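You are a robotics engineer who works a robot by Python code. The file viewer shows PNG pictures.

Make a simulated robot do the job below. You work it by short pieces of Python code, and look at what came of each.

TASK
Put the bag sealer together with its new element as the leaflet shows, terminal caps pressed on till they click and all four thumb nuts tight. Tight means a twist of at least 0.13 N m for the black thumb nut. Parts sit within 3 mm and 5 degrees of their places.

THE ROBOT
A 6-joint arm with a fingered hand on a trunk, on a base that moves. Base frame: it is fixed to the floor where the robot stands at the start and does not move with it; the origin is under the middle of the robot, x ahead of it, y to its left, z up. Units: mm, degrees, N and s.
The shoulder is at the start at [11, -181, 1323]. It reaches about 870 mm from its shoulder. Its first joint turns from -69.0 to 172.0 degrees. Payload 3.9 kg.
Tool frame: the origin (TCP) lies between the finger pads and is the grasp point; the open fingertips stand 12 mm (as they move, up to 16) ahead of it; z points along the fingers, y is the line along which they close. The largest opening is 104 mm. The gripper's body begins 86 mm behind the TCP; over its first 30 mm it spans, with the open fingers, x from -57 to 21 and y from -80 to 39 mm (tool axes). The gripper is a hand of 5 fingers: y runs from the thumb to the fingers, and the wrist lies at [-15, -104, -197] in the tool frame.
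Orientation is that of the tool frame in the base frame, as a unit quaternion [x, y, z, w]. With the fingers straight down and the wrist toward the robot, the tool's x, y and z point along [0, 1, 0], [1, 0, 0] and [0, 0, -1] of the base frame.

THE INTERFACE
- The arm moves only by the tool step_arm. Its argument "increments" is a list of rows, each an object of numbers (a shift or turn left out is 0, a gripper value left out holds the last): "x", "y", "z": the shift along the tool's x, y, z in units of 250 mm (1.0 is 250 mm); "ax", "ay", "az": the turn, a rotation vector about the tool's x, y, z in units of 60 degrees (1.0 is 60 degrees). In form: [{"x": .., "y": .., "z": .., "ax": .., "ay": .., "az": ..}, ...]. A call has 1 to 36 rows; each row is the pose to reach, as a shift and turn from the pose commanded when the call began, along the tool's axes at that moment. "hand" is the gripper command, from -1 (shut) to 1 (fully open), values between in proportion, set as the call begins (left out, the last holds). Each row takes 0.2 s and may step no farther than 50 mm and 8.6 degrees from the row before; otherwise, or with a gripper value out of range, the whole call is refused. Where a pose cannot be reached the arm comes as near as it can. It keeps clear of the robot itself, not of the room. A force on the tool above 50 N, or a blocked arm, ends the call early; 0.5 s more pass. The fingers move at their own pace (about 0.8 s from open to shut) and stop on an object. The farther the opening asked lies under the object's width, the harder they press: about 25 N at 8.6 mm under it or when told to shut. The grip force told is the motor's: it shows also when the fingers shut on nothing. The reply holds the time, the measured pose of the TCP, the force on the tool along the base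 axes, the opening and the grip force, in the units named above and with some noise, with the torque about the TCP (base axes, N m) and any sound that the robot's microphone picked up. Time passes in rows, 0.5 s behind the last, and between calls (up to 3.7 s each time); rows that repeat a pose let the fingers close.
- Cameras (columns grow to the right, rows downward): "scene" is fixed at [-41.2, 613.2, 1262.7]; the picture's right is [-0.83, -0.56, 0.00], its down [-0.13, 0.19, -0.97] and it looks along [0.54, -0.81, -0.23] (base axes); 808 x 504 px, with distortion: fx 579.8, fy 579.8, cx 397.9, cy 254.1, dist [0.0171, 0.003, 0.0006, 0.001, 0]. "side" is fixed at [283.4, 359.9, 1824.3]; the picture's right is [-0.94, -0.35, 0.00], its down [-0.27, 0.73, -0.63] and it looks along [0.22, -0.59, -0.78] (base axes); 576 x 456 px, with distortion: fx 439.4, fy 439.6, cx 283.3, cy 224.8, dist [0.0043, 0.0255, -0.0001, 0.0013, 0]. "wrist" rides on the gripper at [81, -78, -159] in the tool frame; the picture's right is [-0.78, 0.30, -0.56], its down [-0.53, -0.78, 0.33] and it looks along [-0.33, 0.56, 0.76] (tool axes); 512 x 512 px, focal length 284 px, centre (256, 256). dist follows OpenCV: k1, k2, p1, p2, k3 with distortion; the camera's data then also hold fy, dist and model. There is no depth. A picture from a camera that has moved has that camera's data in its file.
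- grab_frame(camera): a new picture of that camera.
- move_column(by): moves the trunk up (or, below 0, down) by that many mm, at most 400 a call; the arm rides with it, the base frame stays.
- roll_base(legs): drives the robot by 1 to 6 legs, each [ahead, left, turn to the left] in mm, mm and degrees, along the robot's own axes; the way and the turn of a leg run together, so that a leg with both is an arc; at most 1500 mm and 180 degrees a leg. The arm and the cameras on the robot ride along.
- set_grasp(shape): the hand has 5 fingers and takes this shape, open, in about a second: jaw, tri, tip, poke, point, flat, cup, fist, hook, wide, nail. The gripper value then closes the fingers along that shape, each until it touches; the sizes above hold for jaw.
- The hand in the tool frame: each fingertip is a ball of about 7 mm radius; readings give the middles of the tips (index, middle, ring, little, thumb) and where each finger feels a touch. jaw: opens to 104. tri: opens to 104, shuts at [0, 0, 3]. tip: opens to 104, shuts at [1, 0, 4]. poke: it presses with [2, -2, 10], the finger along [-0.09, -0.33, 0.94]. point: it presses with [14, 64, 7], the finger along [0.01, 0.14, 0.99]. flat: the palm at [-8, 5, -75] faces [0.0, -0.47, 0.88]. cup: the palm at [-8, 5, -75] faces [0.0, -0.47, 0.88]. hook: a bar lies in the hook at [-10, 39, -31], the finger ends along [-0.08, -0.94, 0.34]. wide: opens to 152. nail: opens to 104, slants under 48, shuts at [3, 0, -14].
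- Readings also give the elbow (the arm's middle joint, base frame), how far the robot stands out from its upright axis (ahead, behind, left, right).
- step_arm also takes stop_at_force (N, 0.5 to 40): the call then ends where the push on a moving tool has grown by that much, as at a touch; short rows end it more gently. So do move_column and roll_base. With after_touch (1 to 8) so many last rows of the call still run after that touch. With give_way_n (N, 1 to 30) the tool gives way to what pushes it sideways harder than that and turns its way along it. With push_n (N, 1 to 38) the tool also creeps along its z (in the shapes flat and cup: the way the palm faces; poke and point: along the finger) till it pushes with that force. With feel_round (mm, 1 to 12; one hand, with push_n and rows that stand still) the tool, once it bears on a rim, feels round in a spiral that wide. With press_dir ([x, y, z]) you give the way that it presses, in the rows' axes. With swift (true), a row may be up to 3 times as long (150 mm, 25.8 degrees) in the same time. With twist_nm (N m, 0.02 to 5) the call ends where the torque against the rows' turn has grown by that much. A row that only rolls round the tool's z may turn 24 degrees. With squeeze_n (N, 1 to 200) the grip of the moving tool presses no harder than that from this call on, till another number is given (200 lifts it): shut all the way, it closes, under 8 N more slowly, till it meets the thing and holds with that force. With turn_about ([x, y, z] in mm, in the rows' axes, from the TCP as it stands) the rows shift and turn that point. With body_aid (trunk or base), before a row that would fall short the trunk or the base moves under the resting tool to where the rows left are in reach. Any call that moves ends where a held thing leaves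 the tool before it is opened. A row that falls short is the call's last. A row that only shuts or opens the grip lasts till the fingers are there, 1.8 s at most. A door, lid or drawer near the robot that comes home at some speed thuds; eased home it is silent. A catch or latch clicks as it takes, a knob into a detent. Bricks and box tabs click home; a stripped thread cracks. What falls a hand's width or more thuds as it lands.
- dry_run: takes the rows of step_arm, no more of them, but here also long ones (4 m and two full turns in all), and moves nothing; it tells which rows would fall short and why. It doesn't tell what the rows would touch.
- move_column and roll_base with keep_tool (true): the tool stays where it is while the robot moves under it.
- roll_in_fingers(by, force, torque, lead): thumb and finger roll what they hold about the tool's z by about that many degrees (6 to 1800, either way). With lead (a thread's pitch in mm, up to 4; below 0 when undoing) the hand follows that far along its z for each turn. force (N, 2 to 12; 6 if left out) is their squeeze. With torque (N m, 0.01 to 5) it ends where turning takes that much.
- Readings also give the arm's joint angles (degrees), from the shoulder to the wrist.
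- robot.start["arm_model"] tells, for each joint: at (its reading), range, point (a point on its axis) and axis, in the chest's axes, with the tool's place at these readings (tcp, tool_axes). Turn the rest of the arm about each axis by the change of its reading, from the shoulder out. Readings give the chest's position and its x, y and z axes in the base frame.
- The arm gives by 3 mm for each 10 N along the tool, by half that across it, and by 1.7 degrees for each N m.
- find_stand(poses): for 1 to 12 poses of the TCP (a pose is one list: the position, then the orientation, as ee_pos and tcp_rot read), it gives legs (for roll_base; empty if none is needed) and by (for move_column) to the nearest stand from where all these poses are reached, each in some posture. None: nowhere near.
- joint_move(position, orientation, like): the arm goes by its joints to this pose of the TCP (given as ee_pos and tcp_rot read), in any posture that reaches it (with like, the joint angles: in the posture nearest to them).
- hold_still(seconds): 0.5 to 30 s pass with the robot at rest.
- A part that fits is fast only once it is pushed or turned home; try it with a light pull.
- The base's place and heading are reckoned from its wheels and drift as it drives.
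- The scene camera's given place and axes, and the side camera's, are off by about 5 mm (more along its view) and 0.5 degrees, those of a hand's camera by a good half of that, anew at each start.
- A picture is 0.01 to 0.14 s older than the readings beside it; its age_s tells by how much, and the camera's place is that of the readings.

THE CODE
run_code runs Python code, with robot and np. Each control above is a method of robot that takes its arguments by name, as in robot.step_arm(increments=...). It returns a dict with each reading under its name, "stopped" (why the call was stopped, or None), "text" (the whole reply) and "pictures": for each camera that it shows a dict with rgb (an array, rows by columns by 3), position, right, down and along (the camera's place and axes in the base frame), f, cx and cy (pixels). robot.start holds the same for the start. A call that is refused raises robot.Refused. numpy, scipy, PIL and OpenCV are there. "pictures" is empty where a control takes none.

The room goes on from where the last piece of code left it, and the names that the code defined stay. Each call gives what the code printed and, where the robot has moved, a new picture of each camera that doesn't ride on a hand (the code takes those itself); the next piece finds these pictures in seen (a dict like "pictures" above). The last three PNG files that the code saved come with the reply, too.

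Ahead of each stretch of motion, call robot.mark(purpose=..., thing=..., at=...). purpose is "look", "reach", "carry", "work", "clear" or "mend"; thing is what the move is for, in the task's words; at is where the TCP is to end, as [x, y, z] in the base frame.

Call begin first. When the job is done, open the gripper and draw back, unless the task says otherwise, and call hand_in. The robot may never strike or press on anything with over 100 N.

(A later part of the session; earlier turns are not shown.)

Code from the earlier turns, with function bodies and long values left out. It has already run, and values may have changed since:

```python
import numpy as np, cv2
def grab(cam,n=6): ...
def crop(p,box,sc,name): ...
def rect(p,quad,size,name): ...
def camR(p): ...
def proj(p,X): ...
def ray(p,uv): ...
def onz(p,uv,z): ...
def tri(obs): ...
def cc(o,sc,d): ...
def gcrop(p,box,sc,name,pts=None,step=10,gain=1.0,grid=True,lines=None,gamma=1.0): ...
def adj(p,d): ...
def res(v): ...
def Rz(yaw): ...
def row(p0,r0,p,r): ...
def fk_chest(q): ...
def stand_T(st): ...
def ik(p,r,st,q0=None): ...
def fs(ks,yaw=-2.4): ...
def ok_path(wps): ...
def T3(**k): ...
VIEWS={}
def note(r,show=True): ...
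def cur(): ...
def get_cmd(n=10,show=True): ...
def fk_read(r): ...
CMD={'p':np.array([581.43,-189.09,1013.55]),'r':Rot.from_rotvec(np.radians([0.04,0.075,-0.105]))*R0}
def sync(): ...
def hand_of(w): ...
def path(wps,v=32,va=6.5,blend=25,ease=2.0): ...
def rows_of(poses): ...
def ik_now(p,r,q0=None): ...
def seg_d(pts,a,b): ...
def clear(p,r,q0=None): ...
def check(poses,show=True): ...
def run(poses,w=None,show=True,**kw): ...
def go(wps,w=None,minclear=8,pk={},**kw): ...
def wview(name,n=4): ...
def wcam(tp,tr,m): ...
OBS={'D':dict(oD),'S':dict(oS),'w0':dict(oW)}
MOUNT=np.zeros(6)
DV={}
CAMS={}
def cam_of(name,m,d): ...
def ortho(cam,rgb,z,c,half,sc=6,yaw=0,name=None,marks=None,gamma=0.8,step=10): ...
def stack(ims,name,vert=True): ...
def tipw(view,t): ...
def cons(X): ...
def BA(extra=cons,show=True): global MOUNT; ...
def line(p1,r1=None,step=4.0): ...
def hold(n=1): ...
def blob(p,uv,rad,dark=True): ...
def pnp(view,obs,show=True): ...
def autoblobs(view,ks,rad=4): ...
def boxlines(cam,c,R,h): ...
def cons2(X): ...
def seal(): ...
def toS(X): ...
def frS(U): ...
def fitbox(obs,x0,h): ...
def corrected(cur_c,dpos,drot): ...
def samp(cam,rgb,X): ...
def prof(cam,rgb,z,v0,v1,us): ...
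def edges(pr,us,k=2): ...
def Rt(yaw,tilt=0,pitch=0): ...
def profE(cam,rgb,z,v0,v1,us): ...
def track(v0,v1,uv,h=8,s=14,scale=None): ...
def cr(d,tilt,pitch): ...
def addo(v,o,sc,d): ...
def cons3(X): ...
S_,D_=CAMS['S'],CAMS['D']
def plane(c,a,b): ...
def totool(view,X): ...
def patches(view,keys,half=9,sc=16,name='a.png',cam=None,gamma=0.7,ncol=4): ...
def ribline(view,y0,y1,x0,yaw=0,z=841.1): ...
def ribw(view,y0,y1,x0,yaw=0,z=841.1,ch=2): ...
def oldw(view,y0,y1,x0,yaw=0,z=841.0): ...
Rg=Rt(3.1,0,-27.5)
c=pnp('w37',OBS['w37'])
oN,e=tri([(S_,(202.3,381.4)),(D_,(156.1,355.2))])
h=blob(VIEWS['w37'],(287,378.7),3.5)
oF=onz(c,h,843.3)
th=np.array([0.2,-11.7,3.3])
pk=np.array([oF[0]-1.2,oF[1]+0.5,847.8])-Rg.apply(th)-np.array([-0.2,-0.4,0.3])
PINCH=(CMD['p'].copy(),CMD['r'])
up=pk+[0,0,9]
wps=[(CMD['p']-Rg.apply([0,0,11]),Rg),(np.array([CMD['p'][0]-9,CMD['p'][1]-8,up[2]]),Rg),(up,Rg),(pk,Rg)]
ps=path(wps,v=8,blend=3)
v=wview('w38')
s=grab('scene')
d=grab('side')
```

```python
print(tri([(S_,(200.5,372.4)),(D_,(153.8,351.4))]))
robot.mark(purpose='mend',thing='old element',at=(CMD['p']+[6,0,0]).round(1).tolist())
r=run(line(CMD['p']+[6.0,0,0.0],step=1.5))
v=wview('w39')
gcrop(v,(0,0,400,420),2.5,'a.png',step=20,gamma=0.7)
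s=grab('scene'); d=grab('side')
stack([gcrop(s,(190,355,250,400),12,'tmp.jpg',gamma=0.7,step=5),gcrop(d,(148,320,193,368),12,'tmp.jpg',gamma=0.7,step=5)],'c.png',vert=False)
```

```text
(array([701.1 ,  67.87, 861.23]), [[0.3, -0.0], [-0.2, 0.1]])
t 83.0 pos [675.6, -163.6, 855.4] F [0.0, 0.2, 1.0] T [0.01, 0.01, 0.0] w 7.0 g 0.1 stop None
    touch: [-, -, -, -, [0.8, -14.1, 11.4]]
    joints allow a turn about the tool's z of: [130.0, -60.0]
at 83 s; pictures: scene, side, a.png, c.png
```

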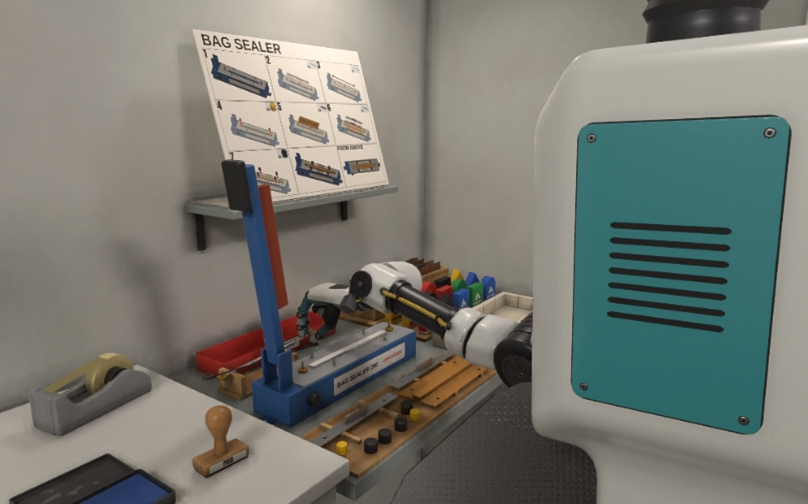

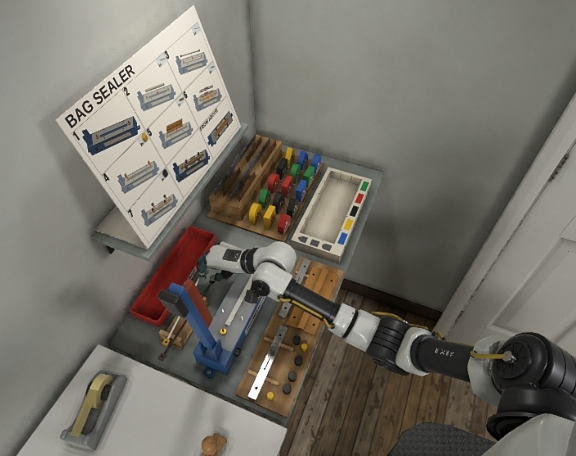

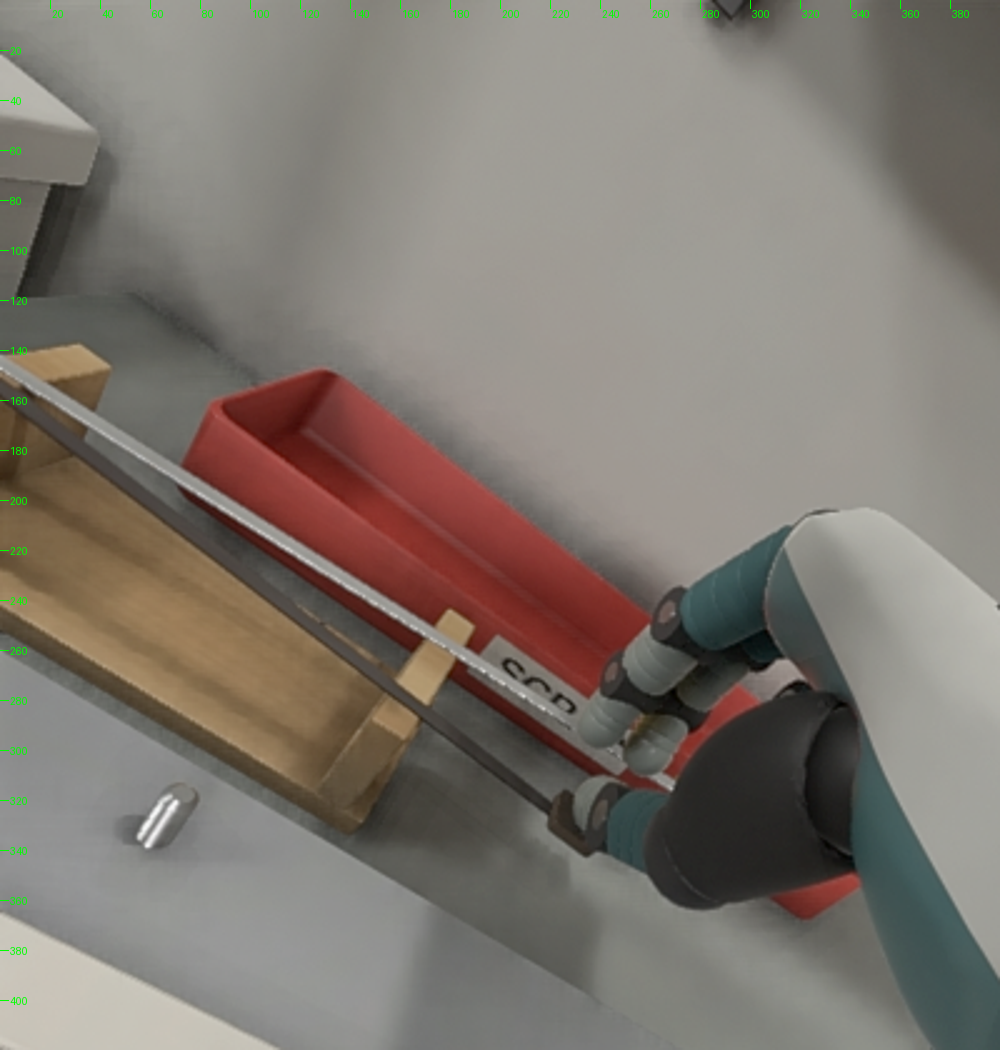

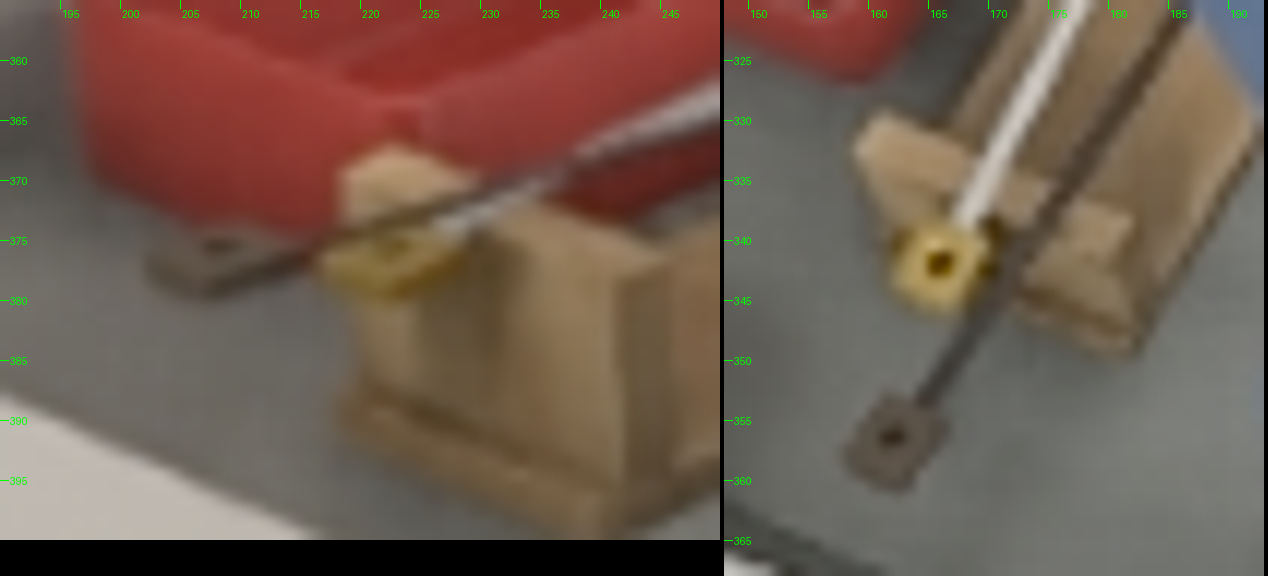

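```python
print(tri([(S_,(208.0,375.5)),(D_,(162.0,356.5))]))
pg,Rg=PINCH
so=pg-Rg.apply([0,0,11])
robot.mark(purpose='reach',thing='new element',at=so.round(1).tolist())
p0=CMD['p'].copy()
poses=[(p0+[0,0,k],Rg) for k in (1.5,3.2,5.2,8,11)]
p1=poses[-1][0]; p2=so+[-3,-3,10]
poses+=[(p1+(p2-p1)*t,Rg) for t in (0.25,0.6,0.95)]+[(so+[-0.7,-0.5,4],Rg),(so,Rg)]
for p,r in poses: print((p+r.apply(th)).round(1))
r=run(poses)
v=wview('w40')
gcrop(v,(0,100,330,420),3.2,'b.png',step=20,gamma=0.7)
org=patches('w40',['rNB1','rNB2','rFB1','rFB2','rFF1','rFF2','sNB','oFh'])
s=grab('scene'); d=grab('side')
stack([gcrop(s,(190,355,250,400),12,'tmp.jpg',gamma=0.7,step=5),gcrop(d,(148,320,193,368),12,'tmp.jpg',gamma=0.7,step=5)],'c.png',vert=False)
```

```text
(array([676.09,  72.86, 864.28]), [[0.3, -0.0], [-0.2, 0.1]])
[ 667.5 -164.5  849. ]
[ 667.5 -164.5  850.7]
[ 667.5 -164.5  852.7]
[ 667.5 -164.5  855.5]
[ 667.5 -164.5  858.5]
[ 671.8 -156.9  857.7]
[ 677.9 -146.2  856.7]
[ 683.9 -135.5  855.6]
[ 687.1 -131.5  849.5]
[ 687.8 -131.   845.5]
t 85.5 pos [697.2, -131.9, 853.7] F [0.0, 0.0, 0.7] T [0.03, 0.01, 0.04] w 6.9 g 0.0 stop None
    joints allow a turn about the tool's z of: [110.0, -60.0]
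at 86 s; pictures: scene, side, b.png, a.png, c.png
```

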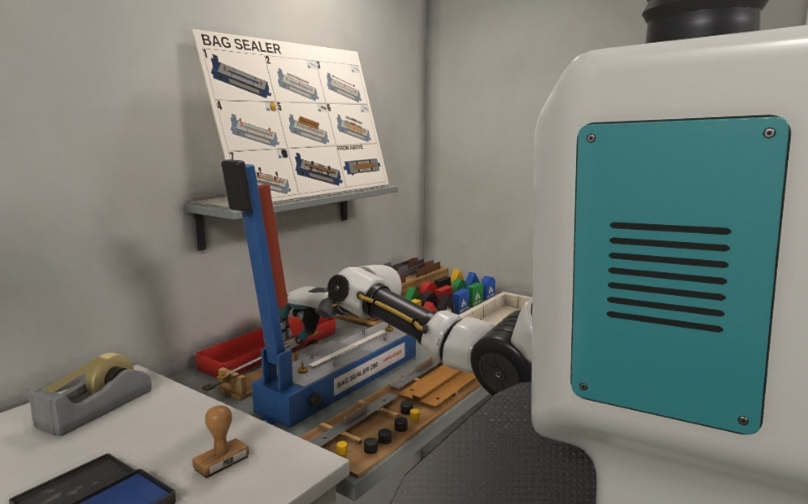

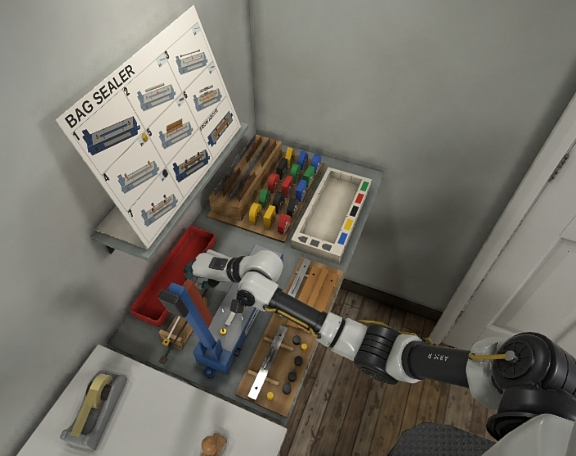

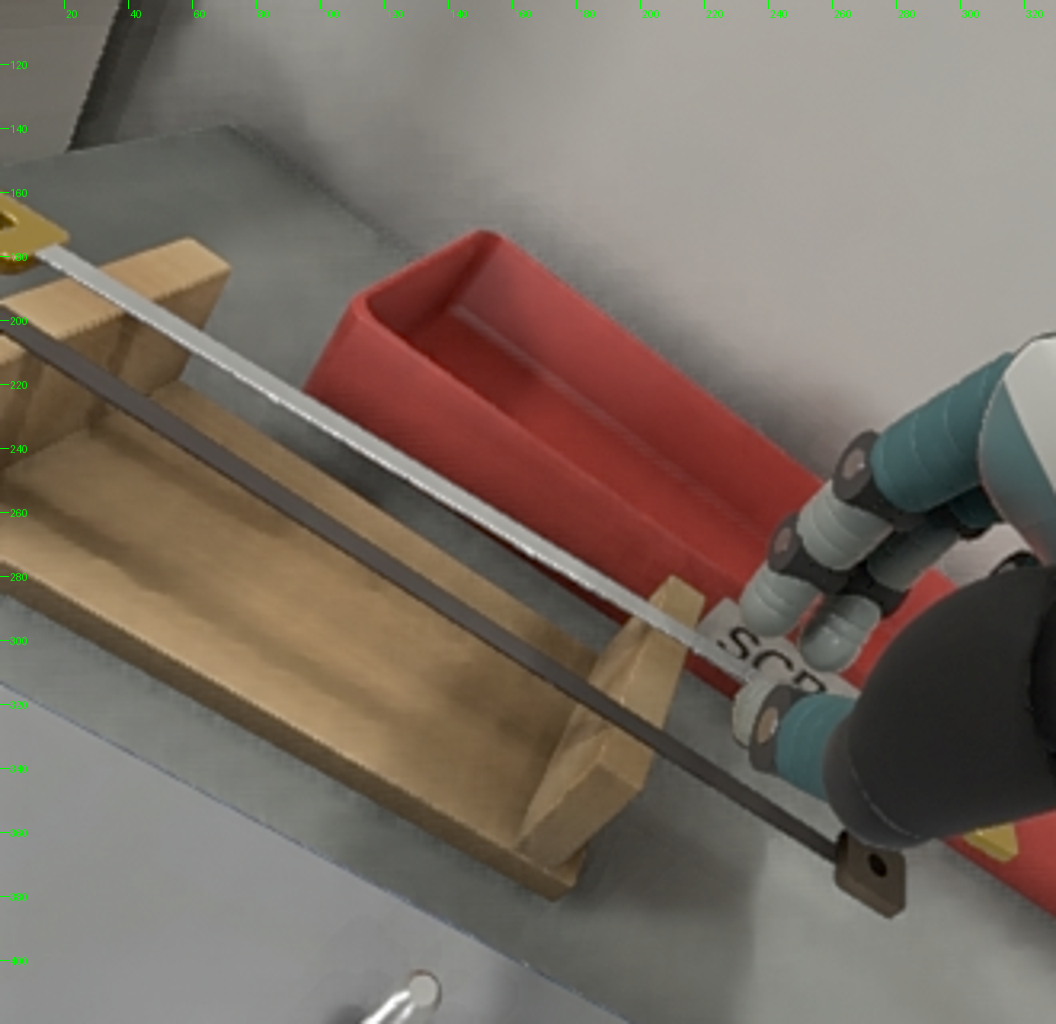

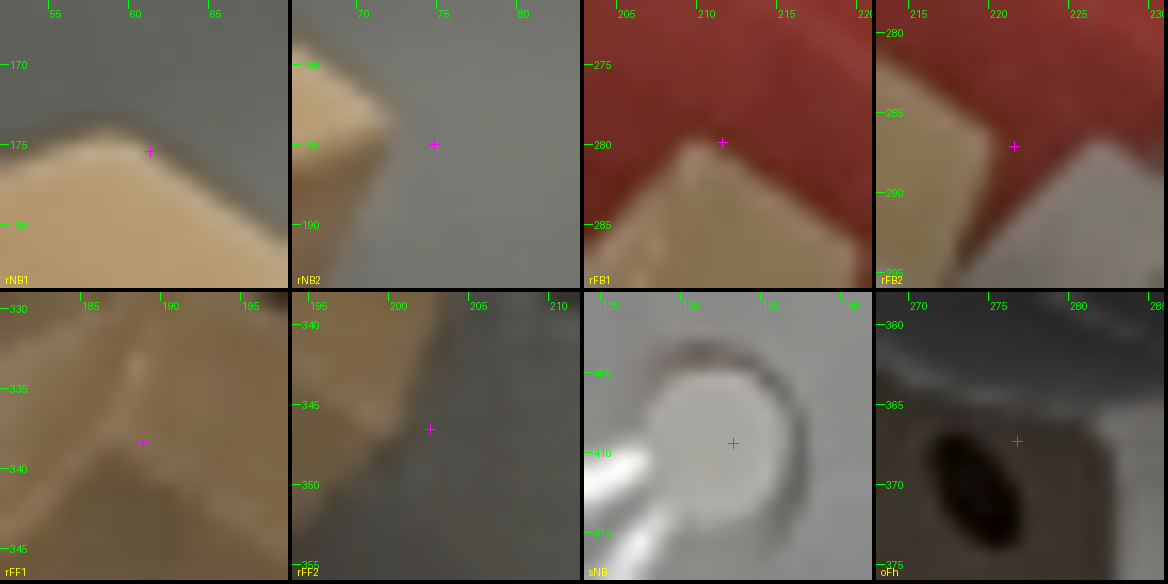

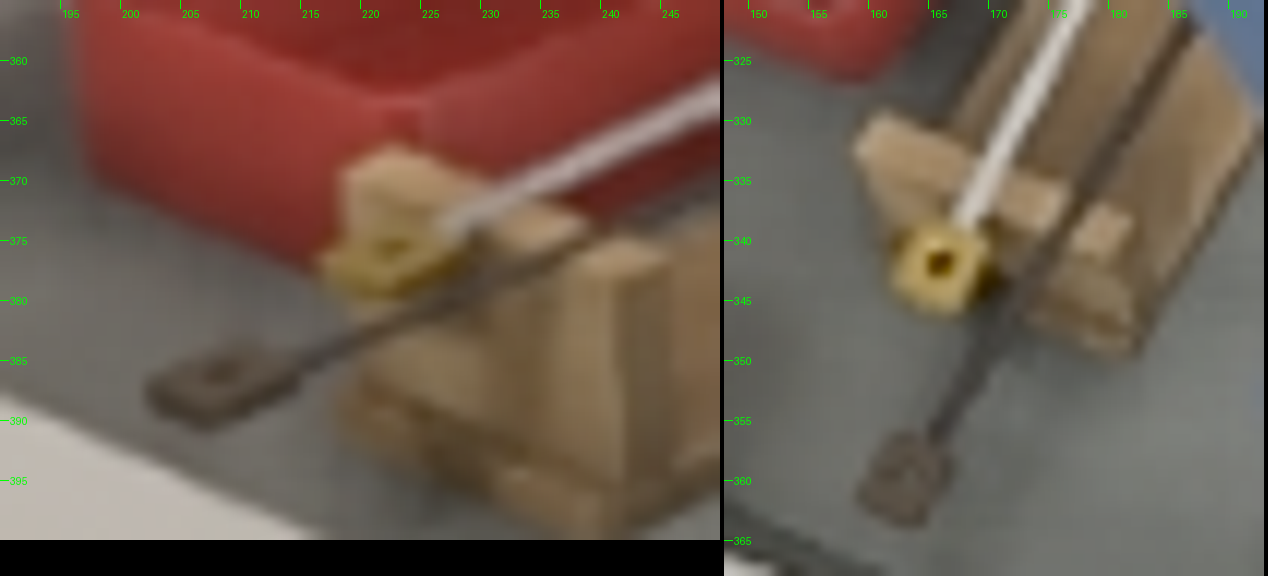

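```python
OBS['w40']=dict(rNB1=np.array([59.0,173.8]),rNB2=np.array([72.6,183.6]),rFB1=np.array([210.0,279.2]),rFB2=np.array([220.4,286.3]),rFF1=np.array([187.0,338.2]),rFF2=np.array([200.6,346.5]),sNB=np.array([132.3,409.2]))
c=pnp('w40',OBS['w40'])
xs=[ribw('w40',y0,y0+16,698.64+(-70.2-y0-8)*.045,2.5)[1:3] for y0 in (-40,-70,-95)]; print(xs)
k=np.polyfit([a for a,b in xs],[b for a,b in xs],1); xr=np.polyval(k,-131)+0.13; print(xr,np.degrees(np.arctan(-k[0])))
print([oldw('w40',y0,y0+10,671,-2) for y0 in (-20,-50,-80,-112)])
print('ribbon in tool',totool('w40',[xr,-131,841.0]).round(2))
```

```text
w40 [-0.01 -1.07  0.31 -0.32 -0.09 -0.28] {'rNB1': [0.0, 0.1], 'rNB2': [0.0, 0.0], 'rFB1': [0.1, 0.1], 'rFB2': [-0.3, 0.3], 'rFF1': [0.4, -0.3], 'rFF2': [0.5, -0.4], 'sNB': [-0.5, 0.1]}
[(np.float64(-32.2), np.float64(697.46)), (np.float64(-62.2), np.float64(698.67)), (np.float64(-87.2), np.float64(699.69))]
701.5932769230768 2.3214116672314704
[(np.float64(-15.2), np.float64(674.12), np.float64(5.8)), (np.float64(-45.2), np.float64(672.66), np.float64(5.75)), (np.float64(-75.2), np.float64(671.22), np.float64(5.8)), (np.float64(-107.2), np.float64(669.69), np.float64(5.58))]
ribbon in tool [ 0.6  -1.65 13.91]
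at 86 s; pictures: none, as the robot has not moved
```

```python
pg=CMD['p']+Rg.apply([-0.3,-0.1,10.7])
robot.mark(purpose='reach',thing='new element',at=pg.round(1).tolist())
poses=[(pg-Rg.apply([0,0,k]),Rg) for k in (8,5,2.5,0.8,0)]
r=run(poses); print(r['fingertips'])
v=wview('w41')
gcrop(v,(0,100,330,420),3.2,'b.png',step=20,gamma=0.7)
org=patches('w41',['rNB1','rNB2','rFB1','rFB2','rFF1','rFF2','sNB','oFh'])
```

```text
t 86.6 pos [702.0, -131.8, 844.1] F [-0.1, 0.5, 0.1] T [0.04, 0.01, 0.0] w 6.9 g 0.1 stop None
    joints allow a turn about the tool's z of: [110.0, -50.0]
[[8.5, 9.5, 4.0], [-8.4, 11.4, 3.8], [-24.5, -7.1, -56.0], [-37.6, -8.6, -61.5], [0.0, -11.8, 3.3]]
at 87 s; pictures: scene, side, b.png, a.png
```

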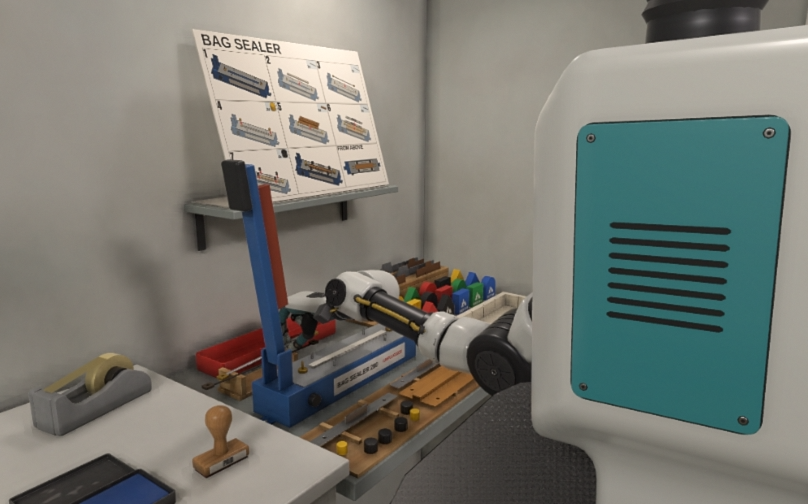

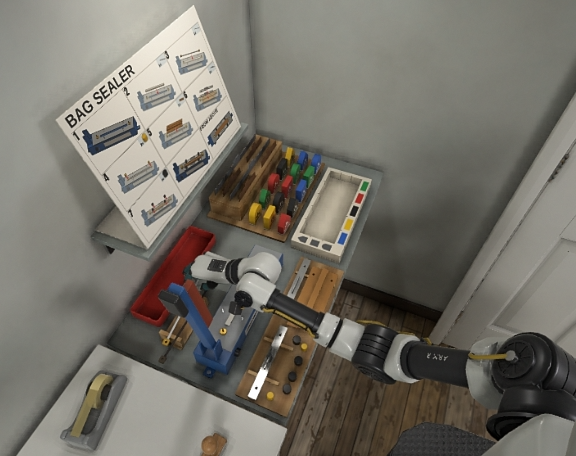

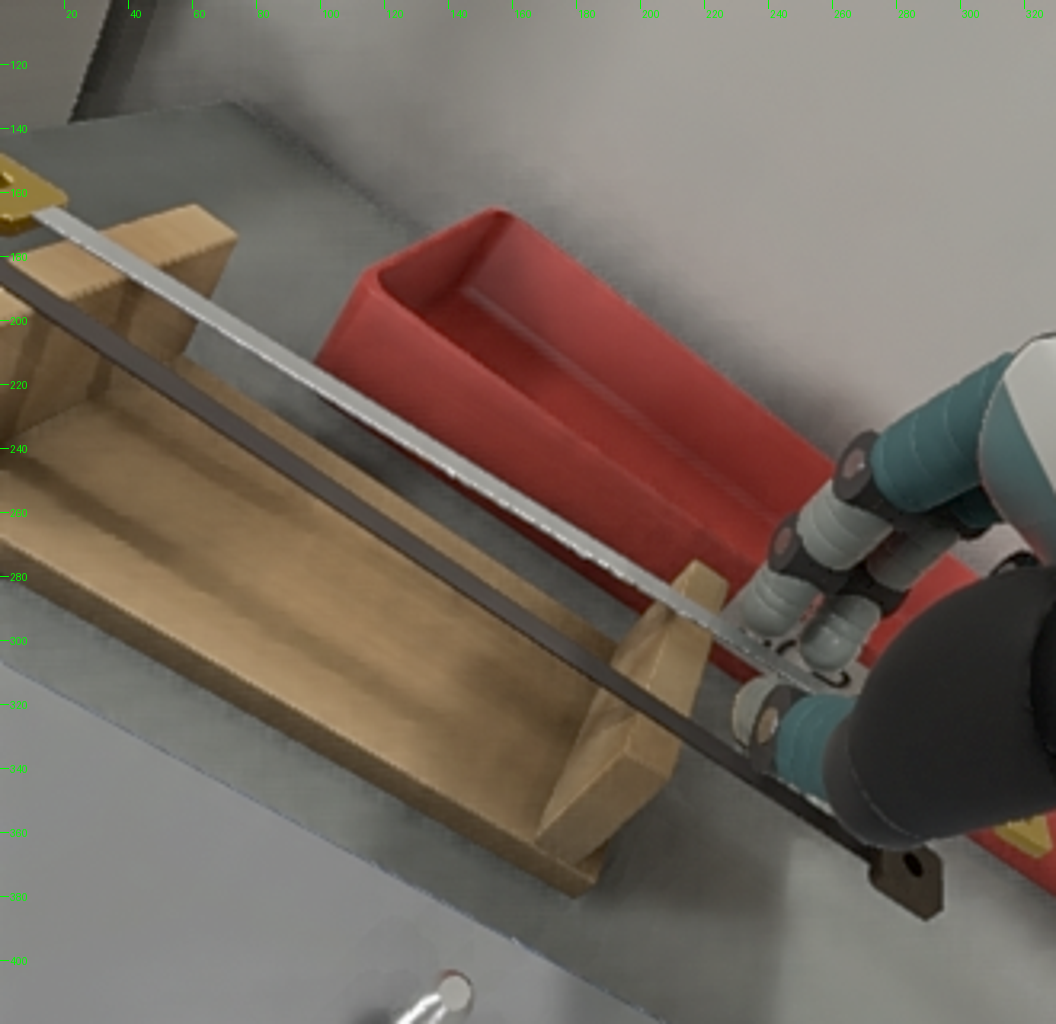

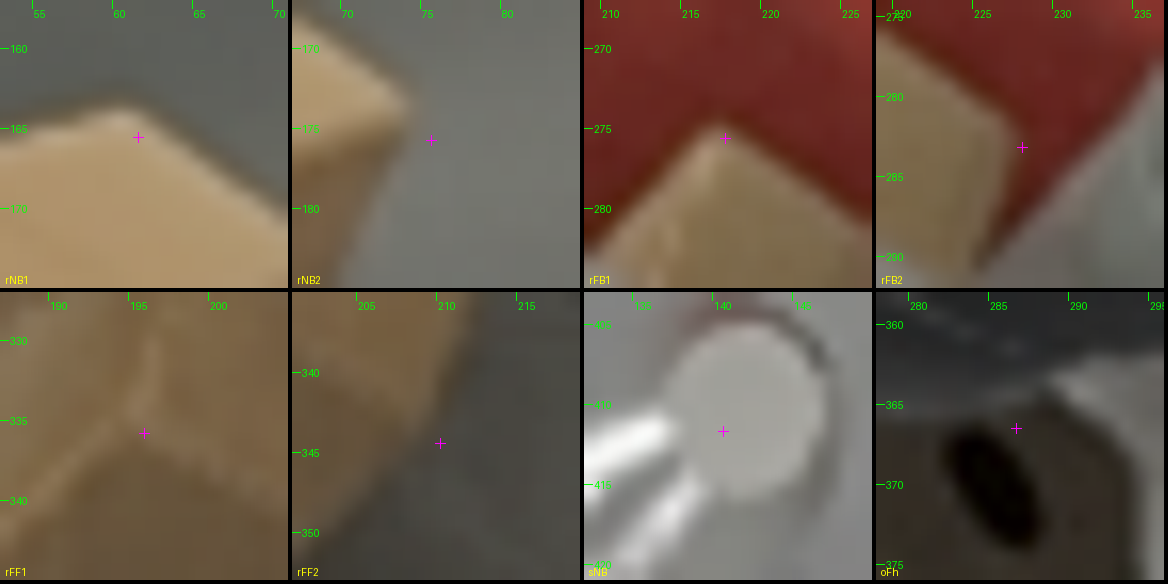

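```python
OBS['w41']=dict(rNB1=np.array([60.9,163.4]),rNB2=np.array([74.7,173.5]),rFB1=np.array([217.4,274.4]),rFB2=np.array([227.8,281.8]),rFF1=np.array([195.3,335.3]),rFF2=np.array([209.4,343.5]),sNB=np.array([142.1,410.2]))
c=pnp('w41',OBS['w41'])
xs=[ribw('w41',y0,y0+16,698.64+(-70.2-y0-8)*.045,2.5)[1:3] for y0 in (-40,-70,-95)]; print(xs)
k=np.polyfit([a for a,b in xs],[b for a,b in xs],1); xr=np.polyval(k,-131)+0.13; print(xr,np.degrees(np.arctan(-k[0])))
print('ribbon in tool',totool('w41',[xr,-131,841.0]).round(2))
print('attempt 3:',totool('w31',[703.9+.13,-135.3,841.0]).round(2))
```

```text
w41 [-0.35 -0.67 -0.24 -0.38 -0.04 -0.25] {'rNB1': [-0.1, -0.0], 'rNB2': [0.2, 0.2], 'rFB1': [-0.0, 0.1], 'rFB2': [-0.1, 0.4], 'rFF1': [0.5, -0.6], 'rFF2': [0.6, -0.2], 'sNB': [-0.4, 0.1]}
[(np.float64(-32.2), np.float64(697.41)), (np.float64(-62.2), np.float64(698.67)), (np.float64(-87.2), np.float64(699.77))]
701.7682153846152 2.4552886125825992
ribbon in tool [ 0.39 -0.84  2.95]
attempt 3: [0.16 0.05 4.94]
at 87 s; pictures: none, as the robot has not moved
```

```python
robot.mark(purpose='reach',thing='new element',at=CMD['p'].round(1).tolist())
r=run(hold(3),w=0,squeeze_n=6)
print(r['fingertips'])
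v=wview('w42')
gcrop(v,(0,100,350,420),3.0,'a.png',step=20,gamma=0.7)
gcrop(v,(200,260,310,370),9,'b.png',gamma=0.7)
s=grab('scene'); d=grab('side')
stack([gcrop(s,(195,320,335,400),7,'c.png',gamma=0.7),gcrop(d,(140,300,240,370),9,'c.png',gamma=0.7)],'c.png')
```

```text
t 88.2 pos [702.0, -131.8, 844.3] F [0.3, -0.4, 0.1] T [0.02, 0.04, -0.02] w 0.0 g 6.1 stop None
    mean force: [-0.07, -0.04, -0.02]
    touch: [[8.5, 0.7, 2.8], [-7.9, -1.2, 3.2], -, -, [-0.2, -1.7, 2.7]]
    joints allow a turn about the tool's z of: [110.0, -50.0]
[[9.3, 5.7, 4.2], [-8.6, 4.6, 3.8], [-24.3, -7.2, -62.7], [-36.2, -7.0, -68.0], [0.2, -7.1, 2.9]]
at 88 s; pictures: scene, side, a.png, b.png, c.png
```

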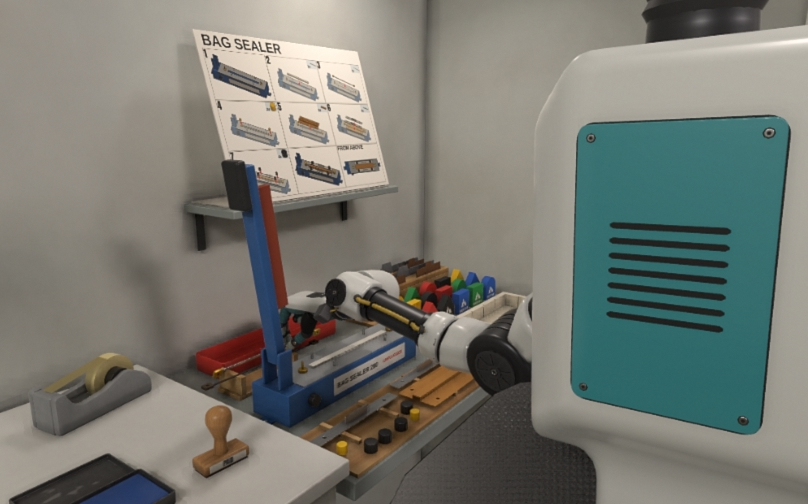

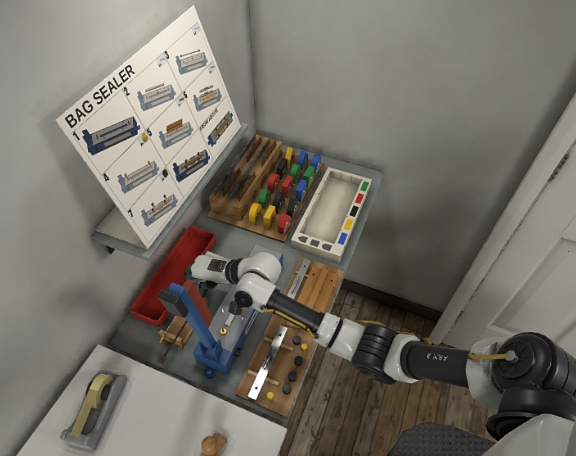

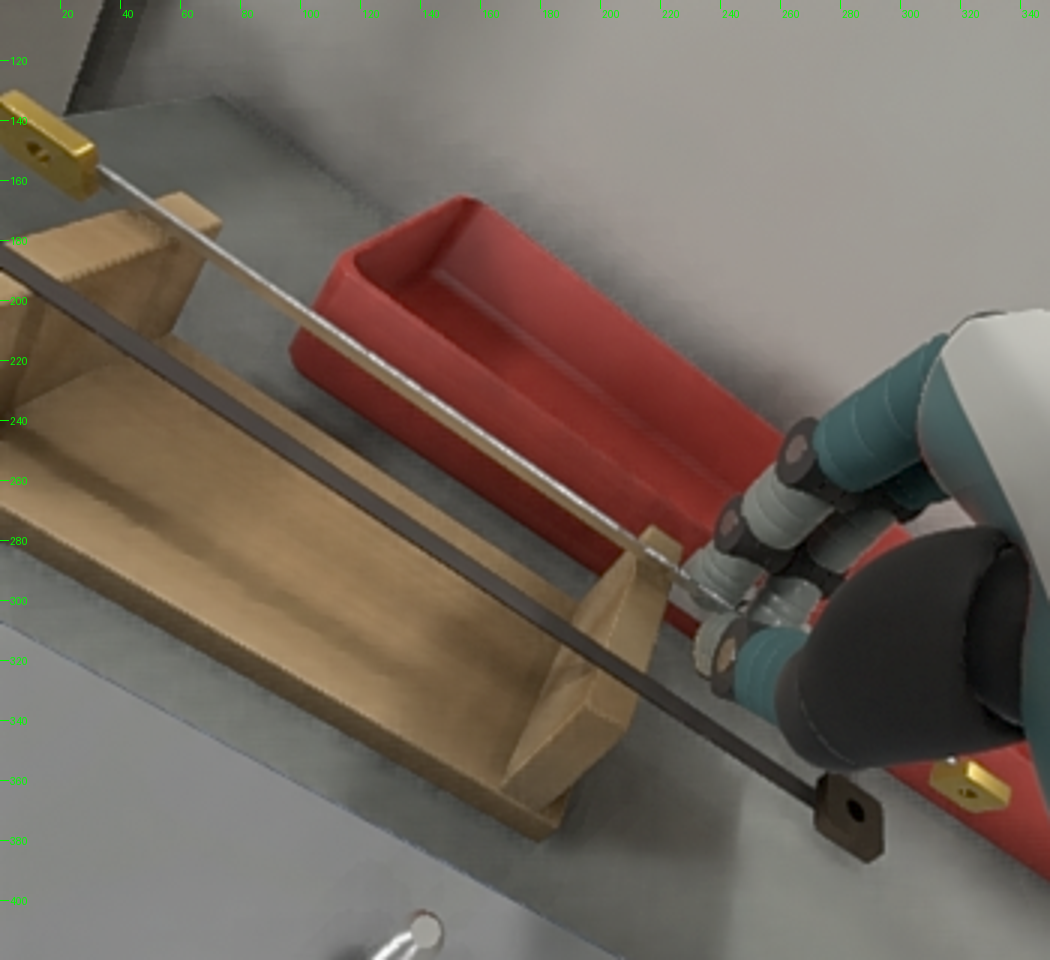

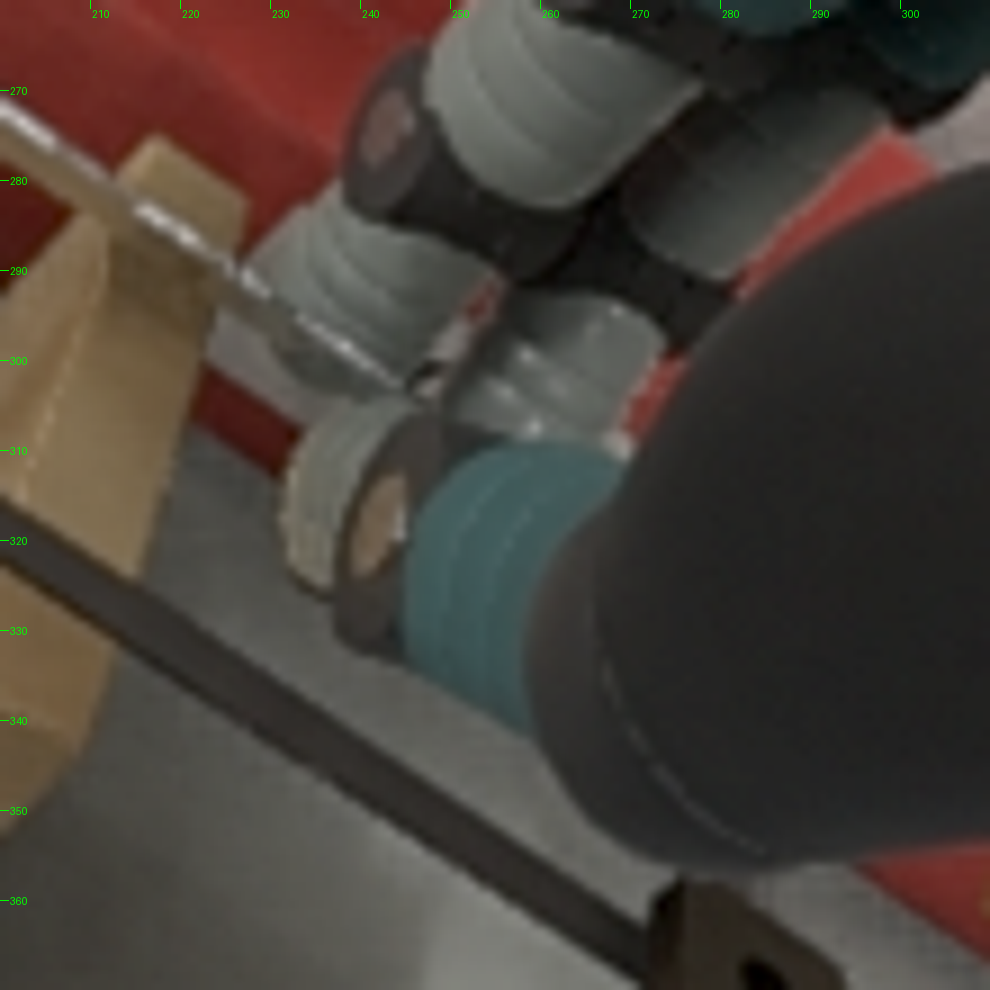

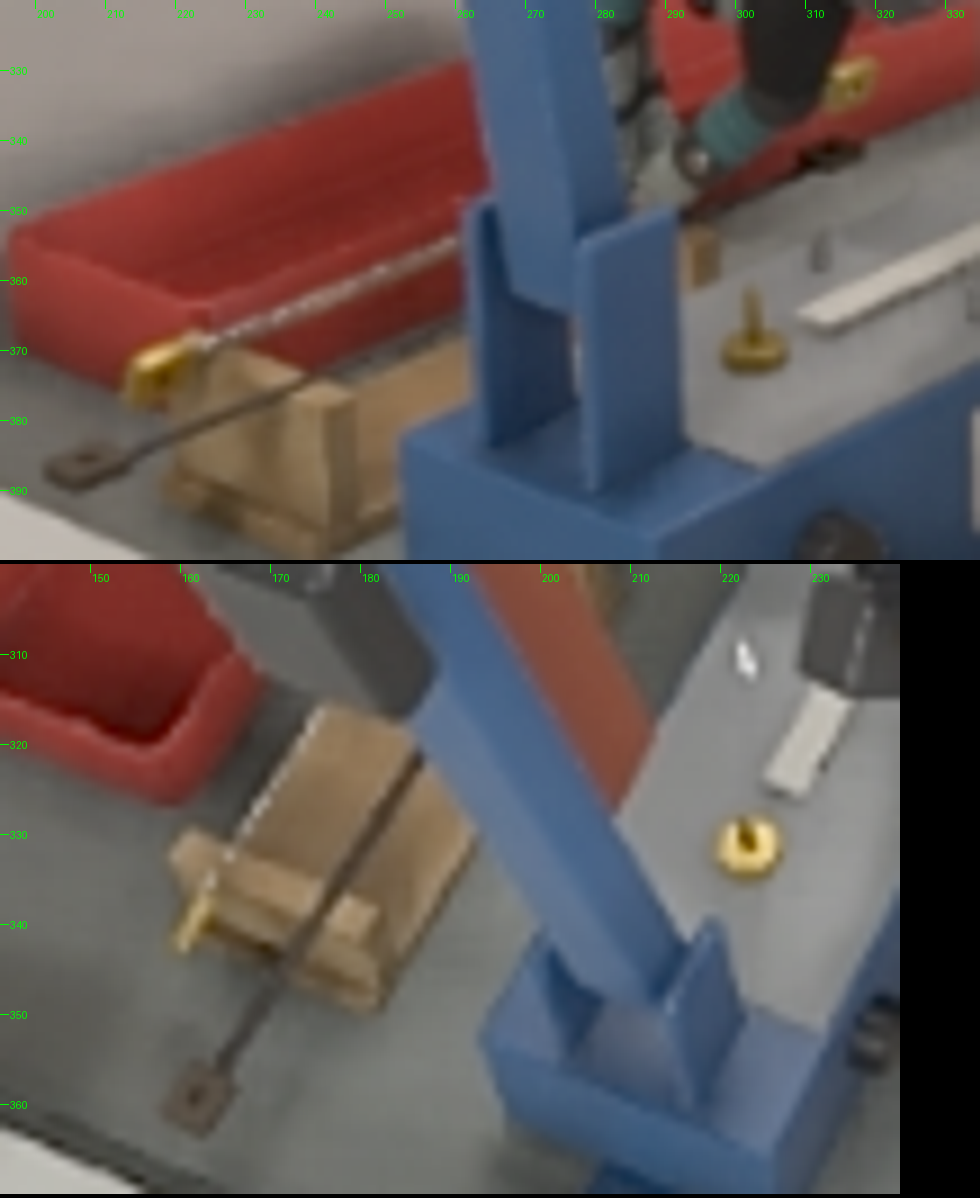

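```python
DV['w42']=DV['w41'].copy(); c=CAMS['w42']=cam_of('w42',MOUNT,DV['w42'])
gcrop(VIEWS['w42'],(0,120,60,180),16,'a.png',gamma=0.7,step=5)
gcrop(VIEWS['w42'],(295,340,345,380),18,'b.png',gamma=0.7,step=5)
hN,e=tri([(S_,(215.7,373.5)),(c,(12.7,150.3))]); print(hN,e,totool('w42',hN))
hF,e=tri([(S_,(316.5,332.0)),(c,(322.7,364.0))]); print(hF,e,totool('w42',hF),np.linalg.norm(hF-hN))
for nm,p in (('P1',[577,-194,870]),('P4',[577,-312,862])):
    for pit in (15,20,25,30,35,40,45,50):
        q,e,o,pt=clear(np.array(p,float),Rt(-2.5,0,pit)); print(nm,pit,q.round(0),np.round(e,1),o,pt[5].round(0))
ortho(D_,d['rgb'],850,(570,-380),(110,110),sc=4.5,name='c.png',step=20)
```

```text
[708.27  32.7  841.97] [[0.6, 1.0], [2.0, -3.0]] [163.56  13.08   7.88]
[ 687.47 -196.95  848.89] [[0.5, 0.1], [-0.4, -1.3]] [-64.82 -12.97 -11.77] 230.69680144818778
P1 15 [ 43.  21.   0.  70.  19. -90.  -5.] 0.0 {'lever': ('cam', 95), 'shelf': ('hand', 116)} [ 527. -207. 1088.]
P1 20 [ 48.  20.   0.  63.  17. -92.  -7.] 0.0 {'lever': ('cam', 92), 'shelf': ('hand', 103)} [ 546. -208. 1091.]
P1 25 [ 53.  19.   0.  54.  14. -94.  -9.] 0.0 {'lever': ('cam', 92), 'shelf': ('hous', 81)} [ 565. -208. 1093.]
P1 30 [ 59.  17.   0.  42.  11. -93. -10.] 0.0 {'lever': ('cam', 93), 'shelf': ('hous', 60)} [ 585. -209. 1093.]
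P1 35 [ 70.  16.   0.  21.   7. -87. -13.] 0.0 {'lever': ('cam', 96), 'shelf': ('hous', 38)} [ 604. -210. 1091.]
P1 40 [ 75.  15.   0.  12.   4. -85. -13.] 11.1 {'lever': ('fore', 100), 'shelf': ('hous', 34)} [ 608. -205. 1092.]
P1 45 [ 75.  15.   0.  12.   2. -87. -12.] 23.6 {'lever': ('fore', 95), 'shelf': ('hous', 33)} [ 610. -200. 1092.]
P1 50 [ 75.  14.   0.  11.   1. -89. -12.] 36.1 {'lever': ('fore', 90), 'shelf': ('cam', 31)} [ 611. -195. 1091.]
P4 15 [ 56.  30.   0.  41.  25. -77. -20.] 0.0 {'lever': ('cam', 208), 'shelf': ('hous', 104)} [ 527. -325. 1080.]
P4 20 [ 72.  28.   0.  15.  17. -70. -26.] 0.6 {'lever': ('cam', 208), 'shelf': ('hous', 79)} [ 545. -325. 1083.]
P4 25 [ 72.  27.   0.  14.  14. -72. -24.] 11.6 {'lever': ('fore', 204), 'shelf': ('hous', 75)} [ 550. -317. 1086.]
P4 30 [ 73.  26.   0.  14.  11. -74. -23.] 22.9 {'lever': ('fore', 197), 'shelf': ('hous', 71)} [ 555. -310. 1089.]
P4 35 [ 73.  25.   0.  13.   8. -76. -22.] 34.3 {'lever': ('fore', 190), 'shelf': ('hous', 68)} [ 560. -303. 1090.]
P4 40 [ 73.  24.   0.  13.   6. -78. -21.] 45.9 {'lever': ('fore', 183), 'shelf': ('cam', 57)} [ 564. -296. 1091.]
P4 45 [ 73.  24.   0.  12.   4. -80. -21.] 57.6 {'lever': ('fore', 177), 'shelf': ('cam', 43)} [ 568. -289. 1092.]
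P4 50 [ 74.  23.   0.  12.   2. -81. -20.] 69.4 {'lever': ('fore', 171), 'shelf': ('cam', 33)} [ 571. -283. 1092.]
at 88 s; pictures: a.png, b.png, c.png
```

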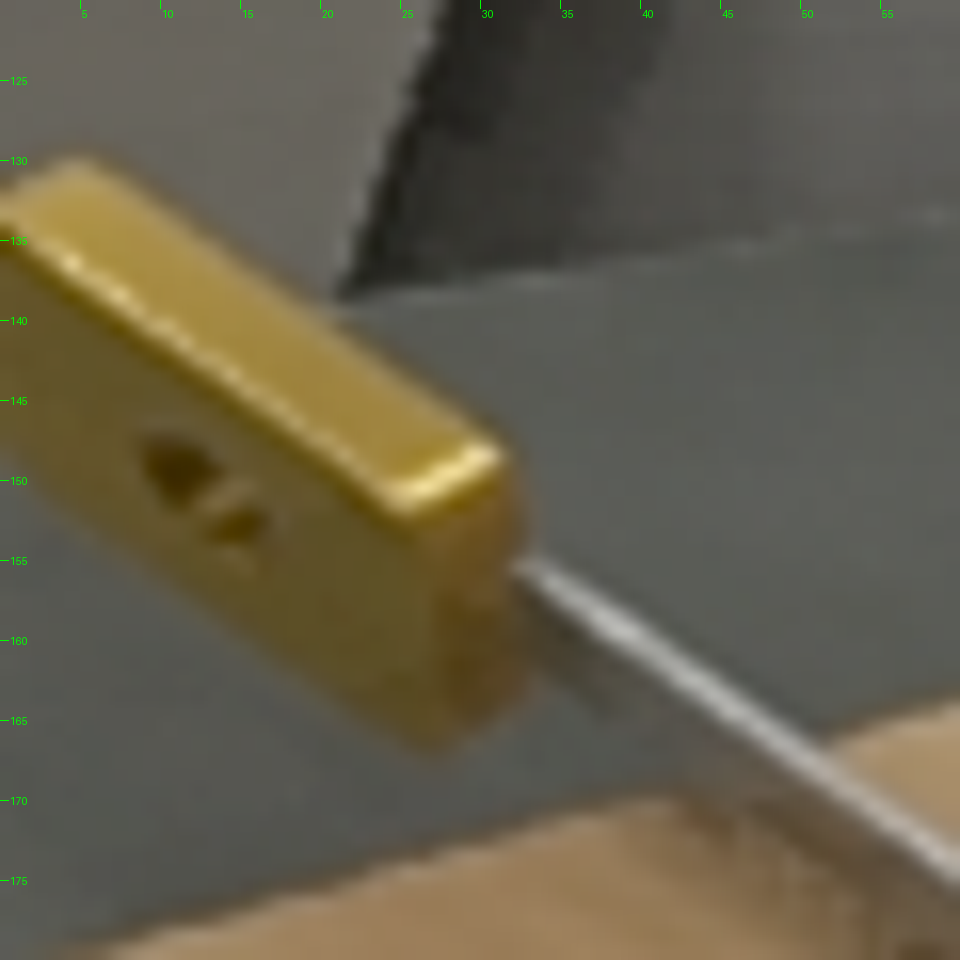

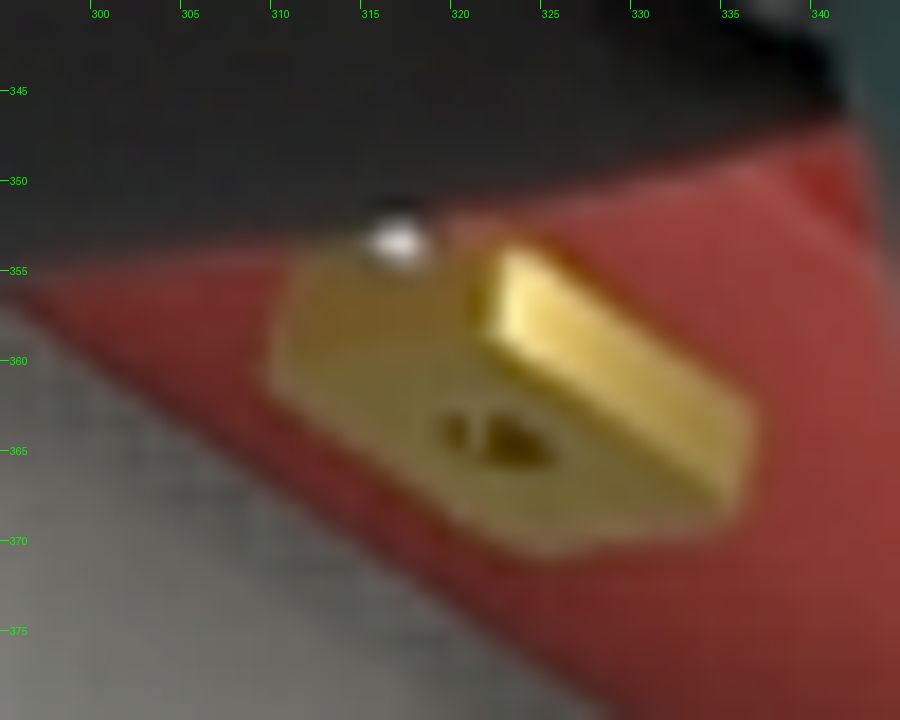

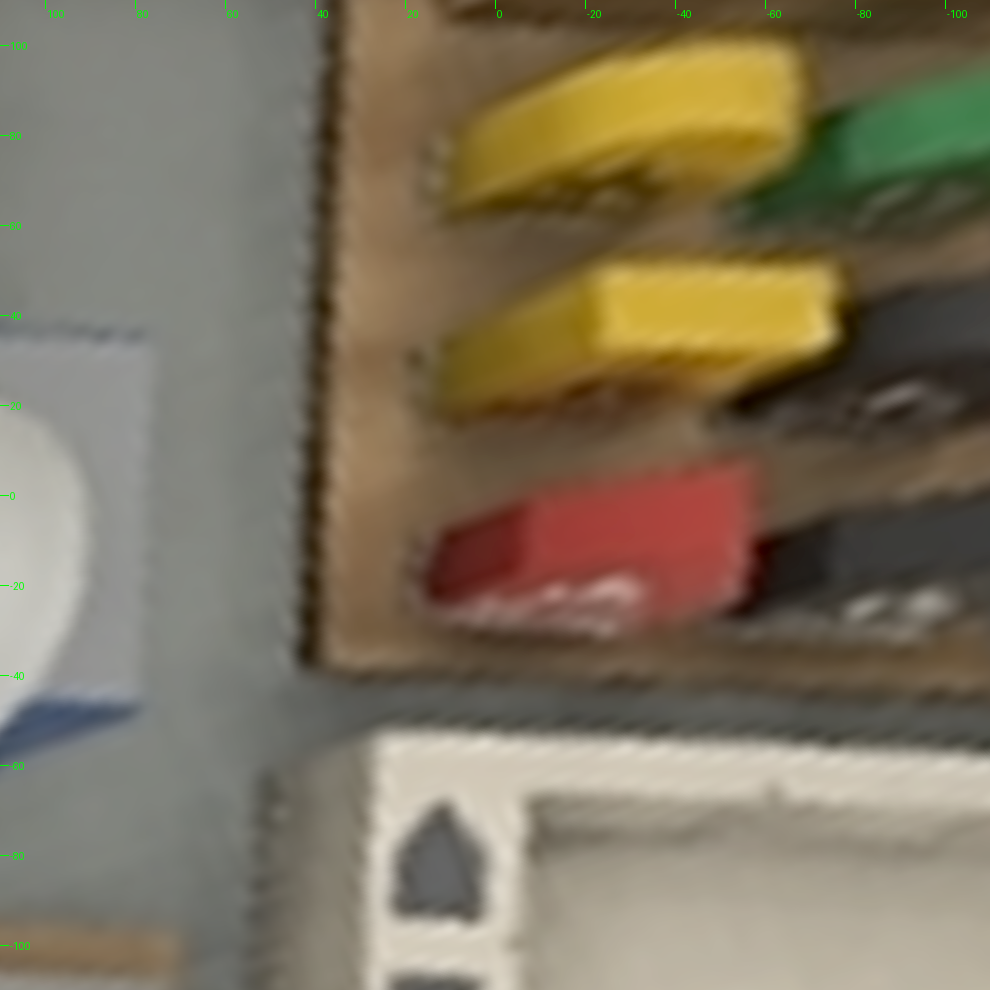

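```python
robot.mark(purpose='carry',thing='new element',at=(CMD['p']+[-3,-6,24]).round(1).tolist())
p0=CMD['p'].copy()
poses=[(p0+np.array(k),Rg) for k in ([0,0,2],[0,0,6],[-0.5,-1,12],[-1.5,-3,19],[-3,-6,24])]
r=run(poses,squeeze_n=10); print(r['fingertips'])
v=wview('w43')
gcrop(v,(0,100,350,420),3.0,'a.png',step=20,gamma=0.7)
s=grab('scene'); d=grab('side')
stack([gcrop(s,(195,305,335,400),7,'c.png',gamma=0.7),gcrop(d,(140,300,240,370),9,'c.png',gamma=0.7)],'c.png')
```

```text
t 89.7 pos [698.2, -135.4, 868.4] F [0.5, 0.3, -0.7] T [0.02, -0.03, 0.02] w 0.0 g 10.5 stop None
    joints allow a turn about the tool's z of: [120.0, -60.0]
[[8.9, 3.9, 3.0], [-9.6, 2.0, 3.4], [-24.4, -4.6, -65.1], [-37.6, -4.0, -70.3], [-0.3, -1.2, 1.1]]
at 90 s; pictures: scene, side, a.png, c.png
```

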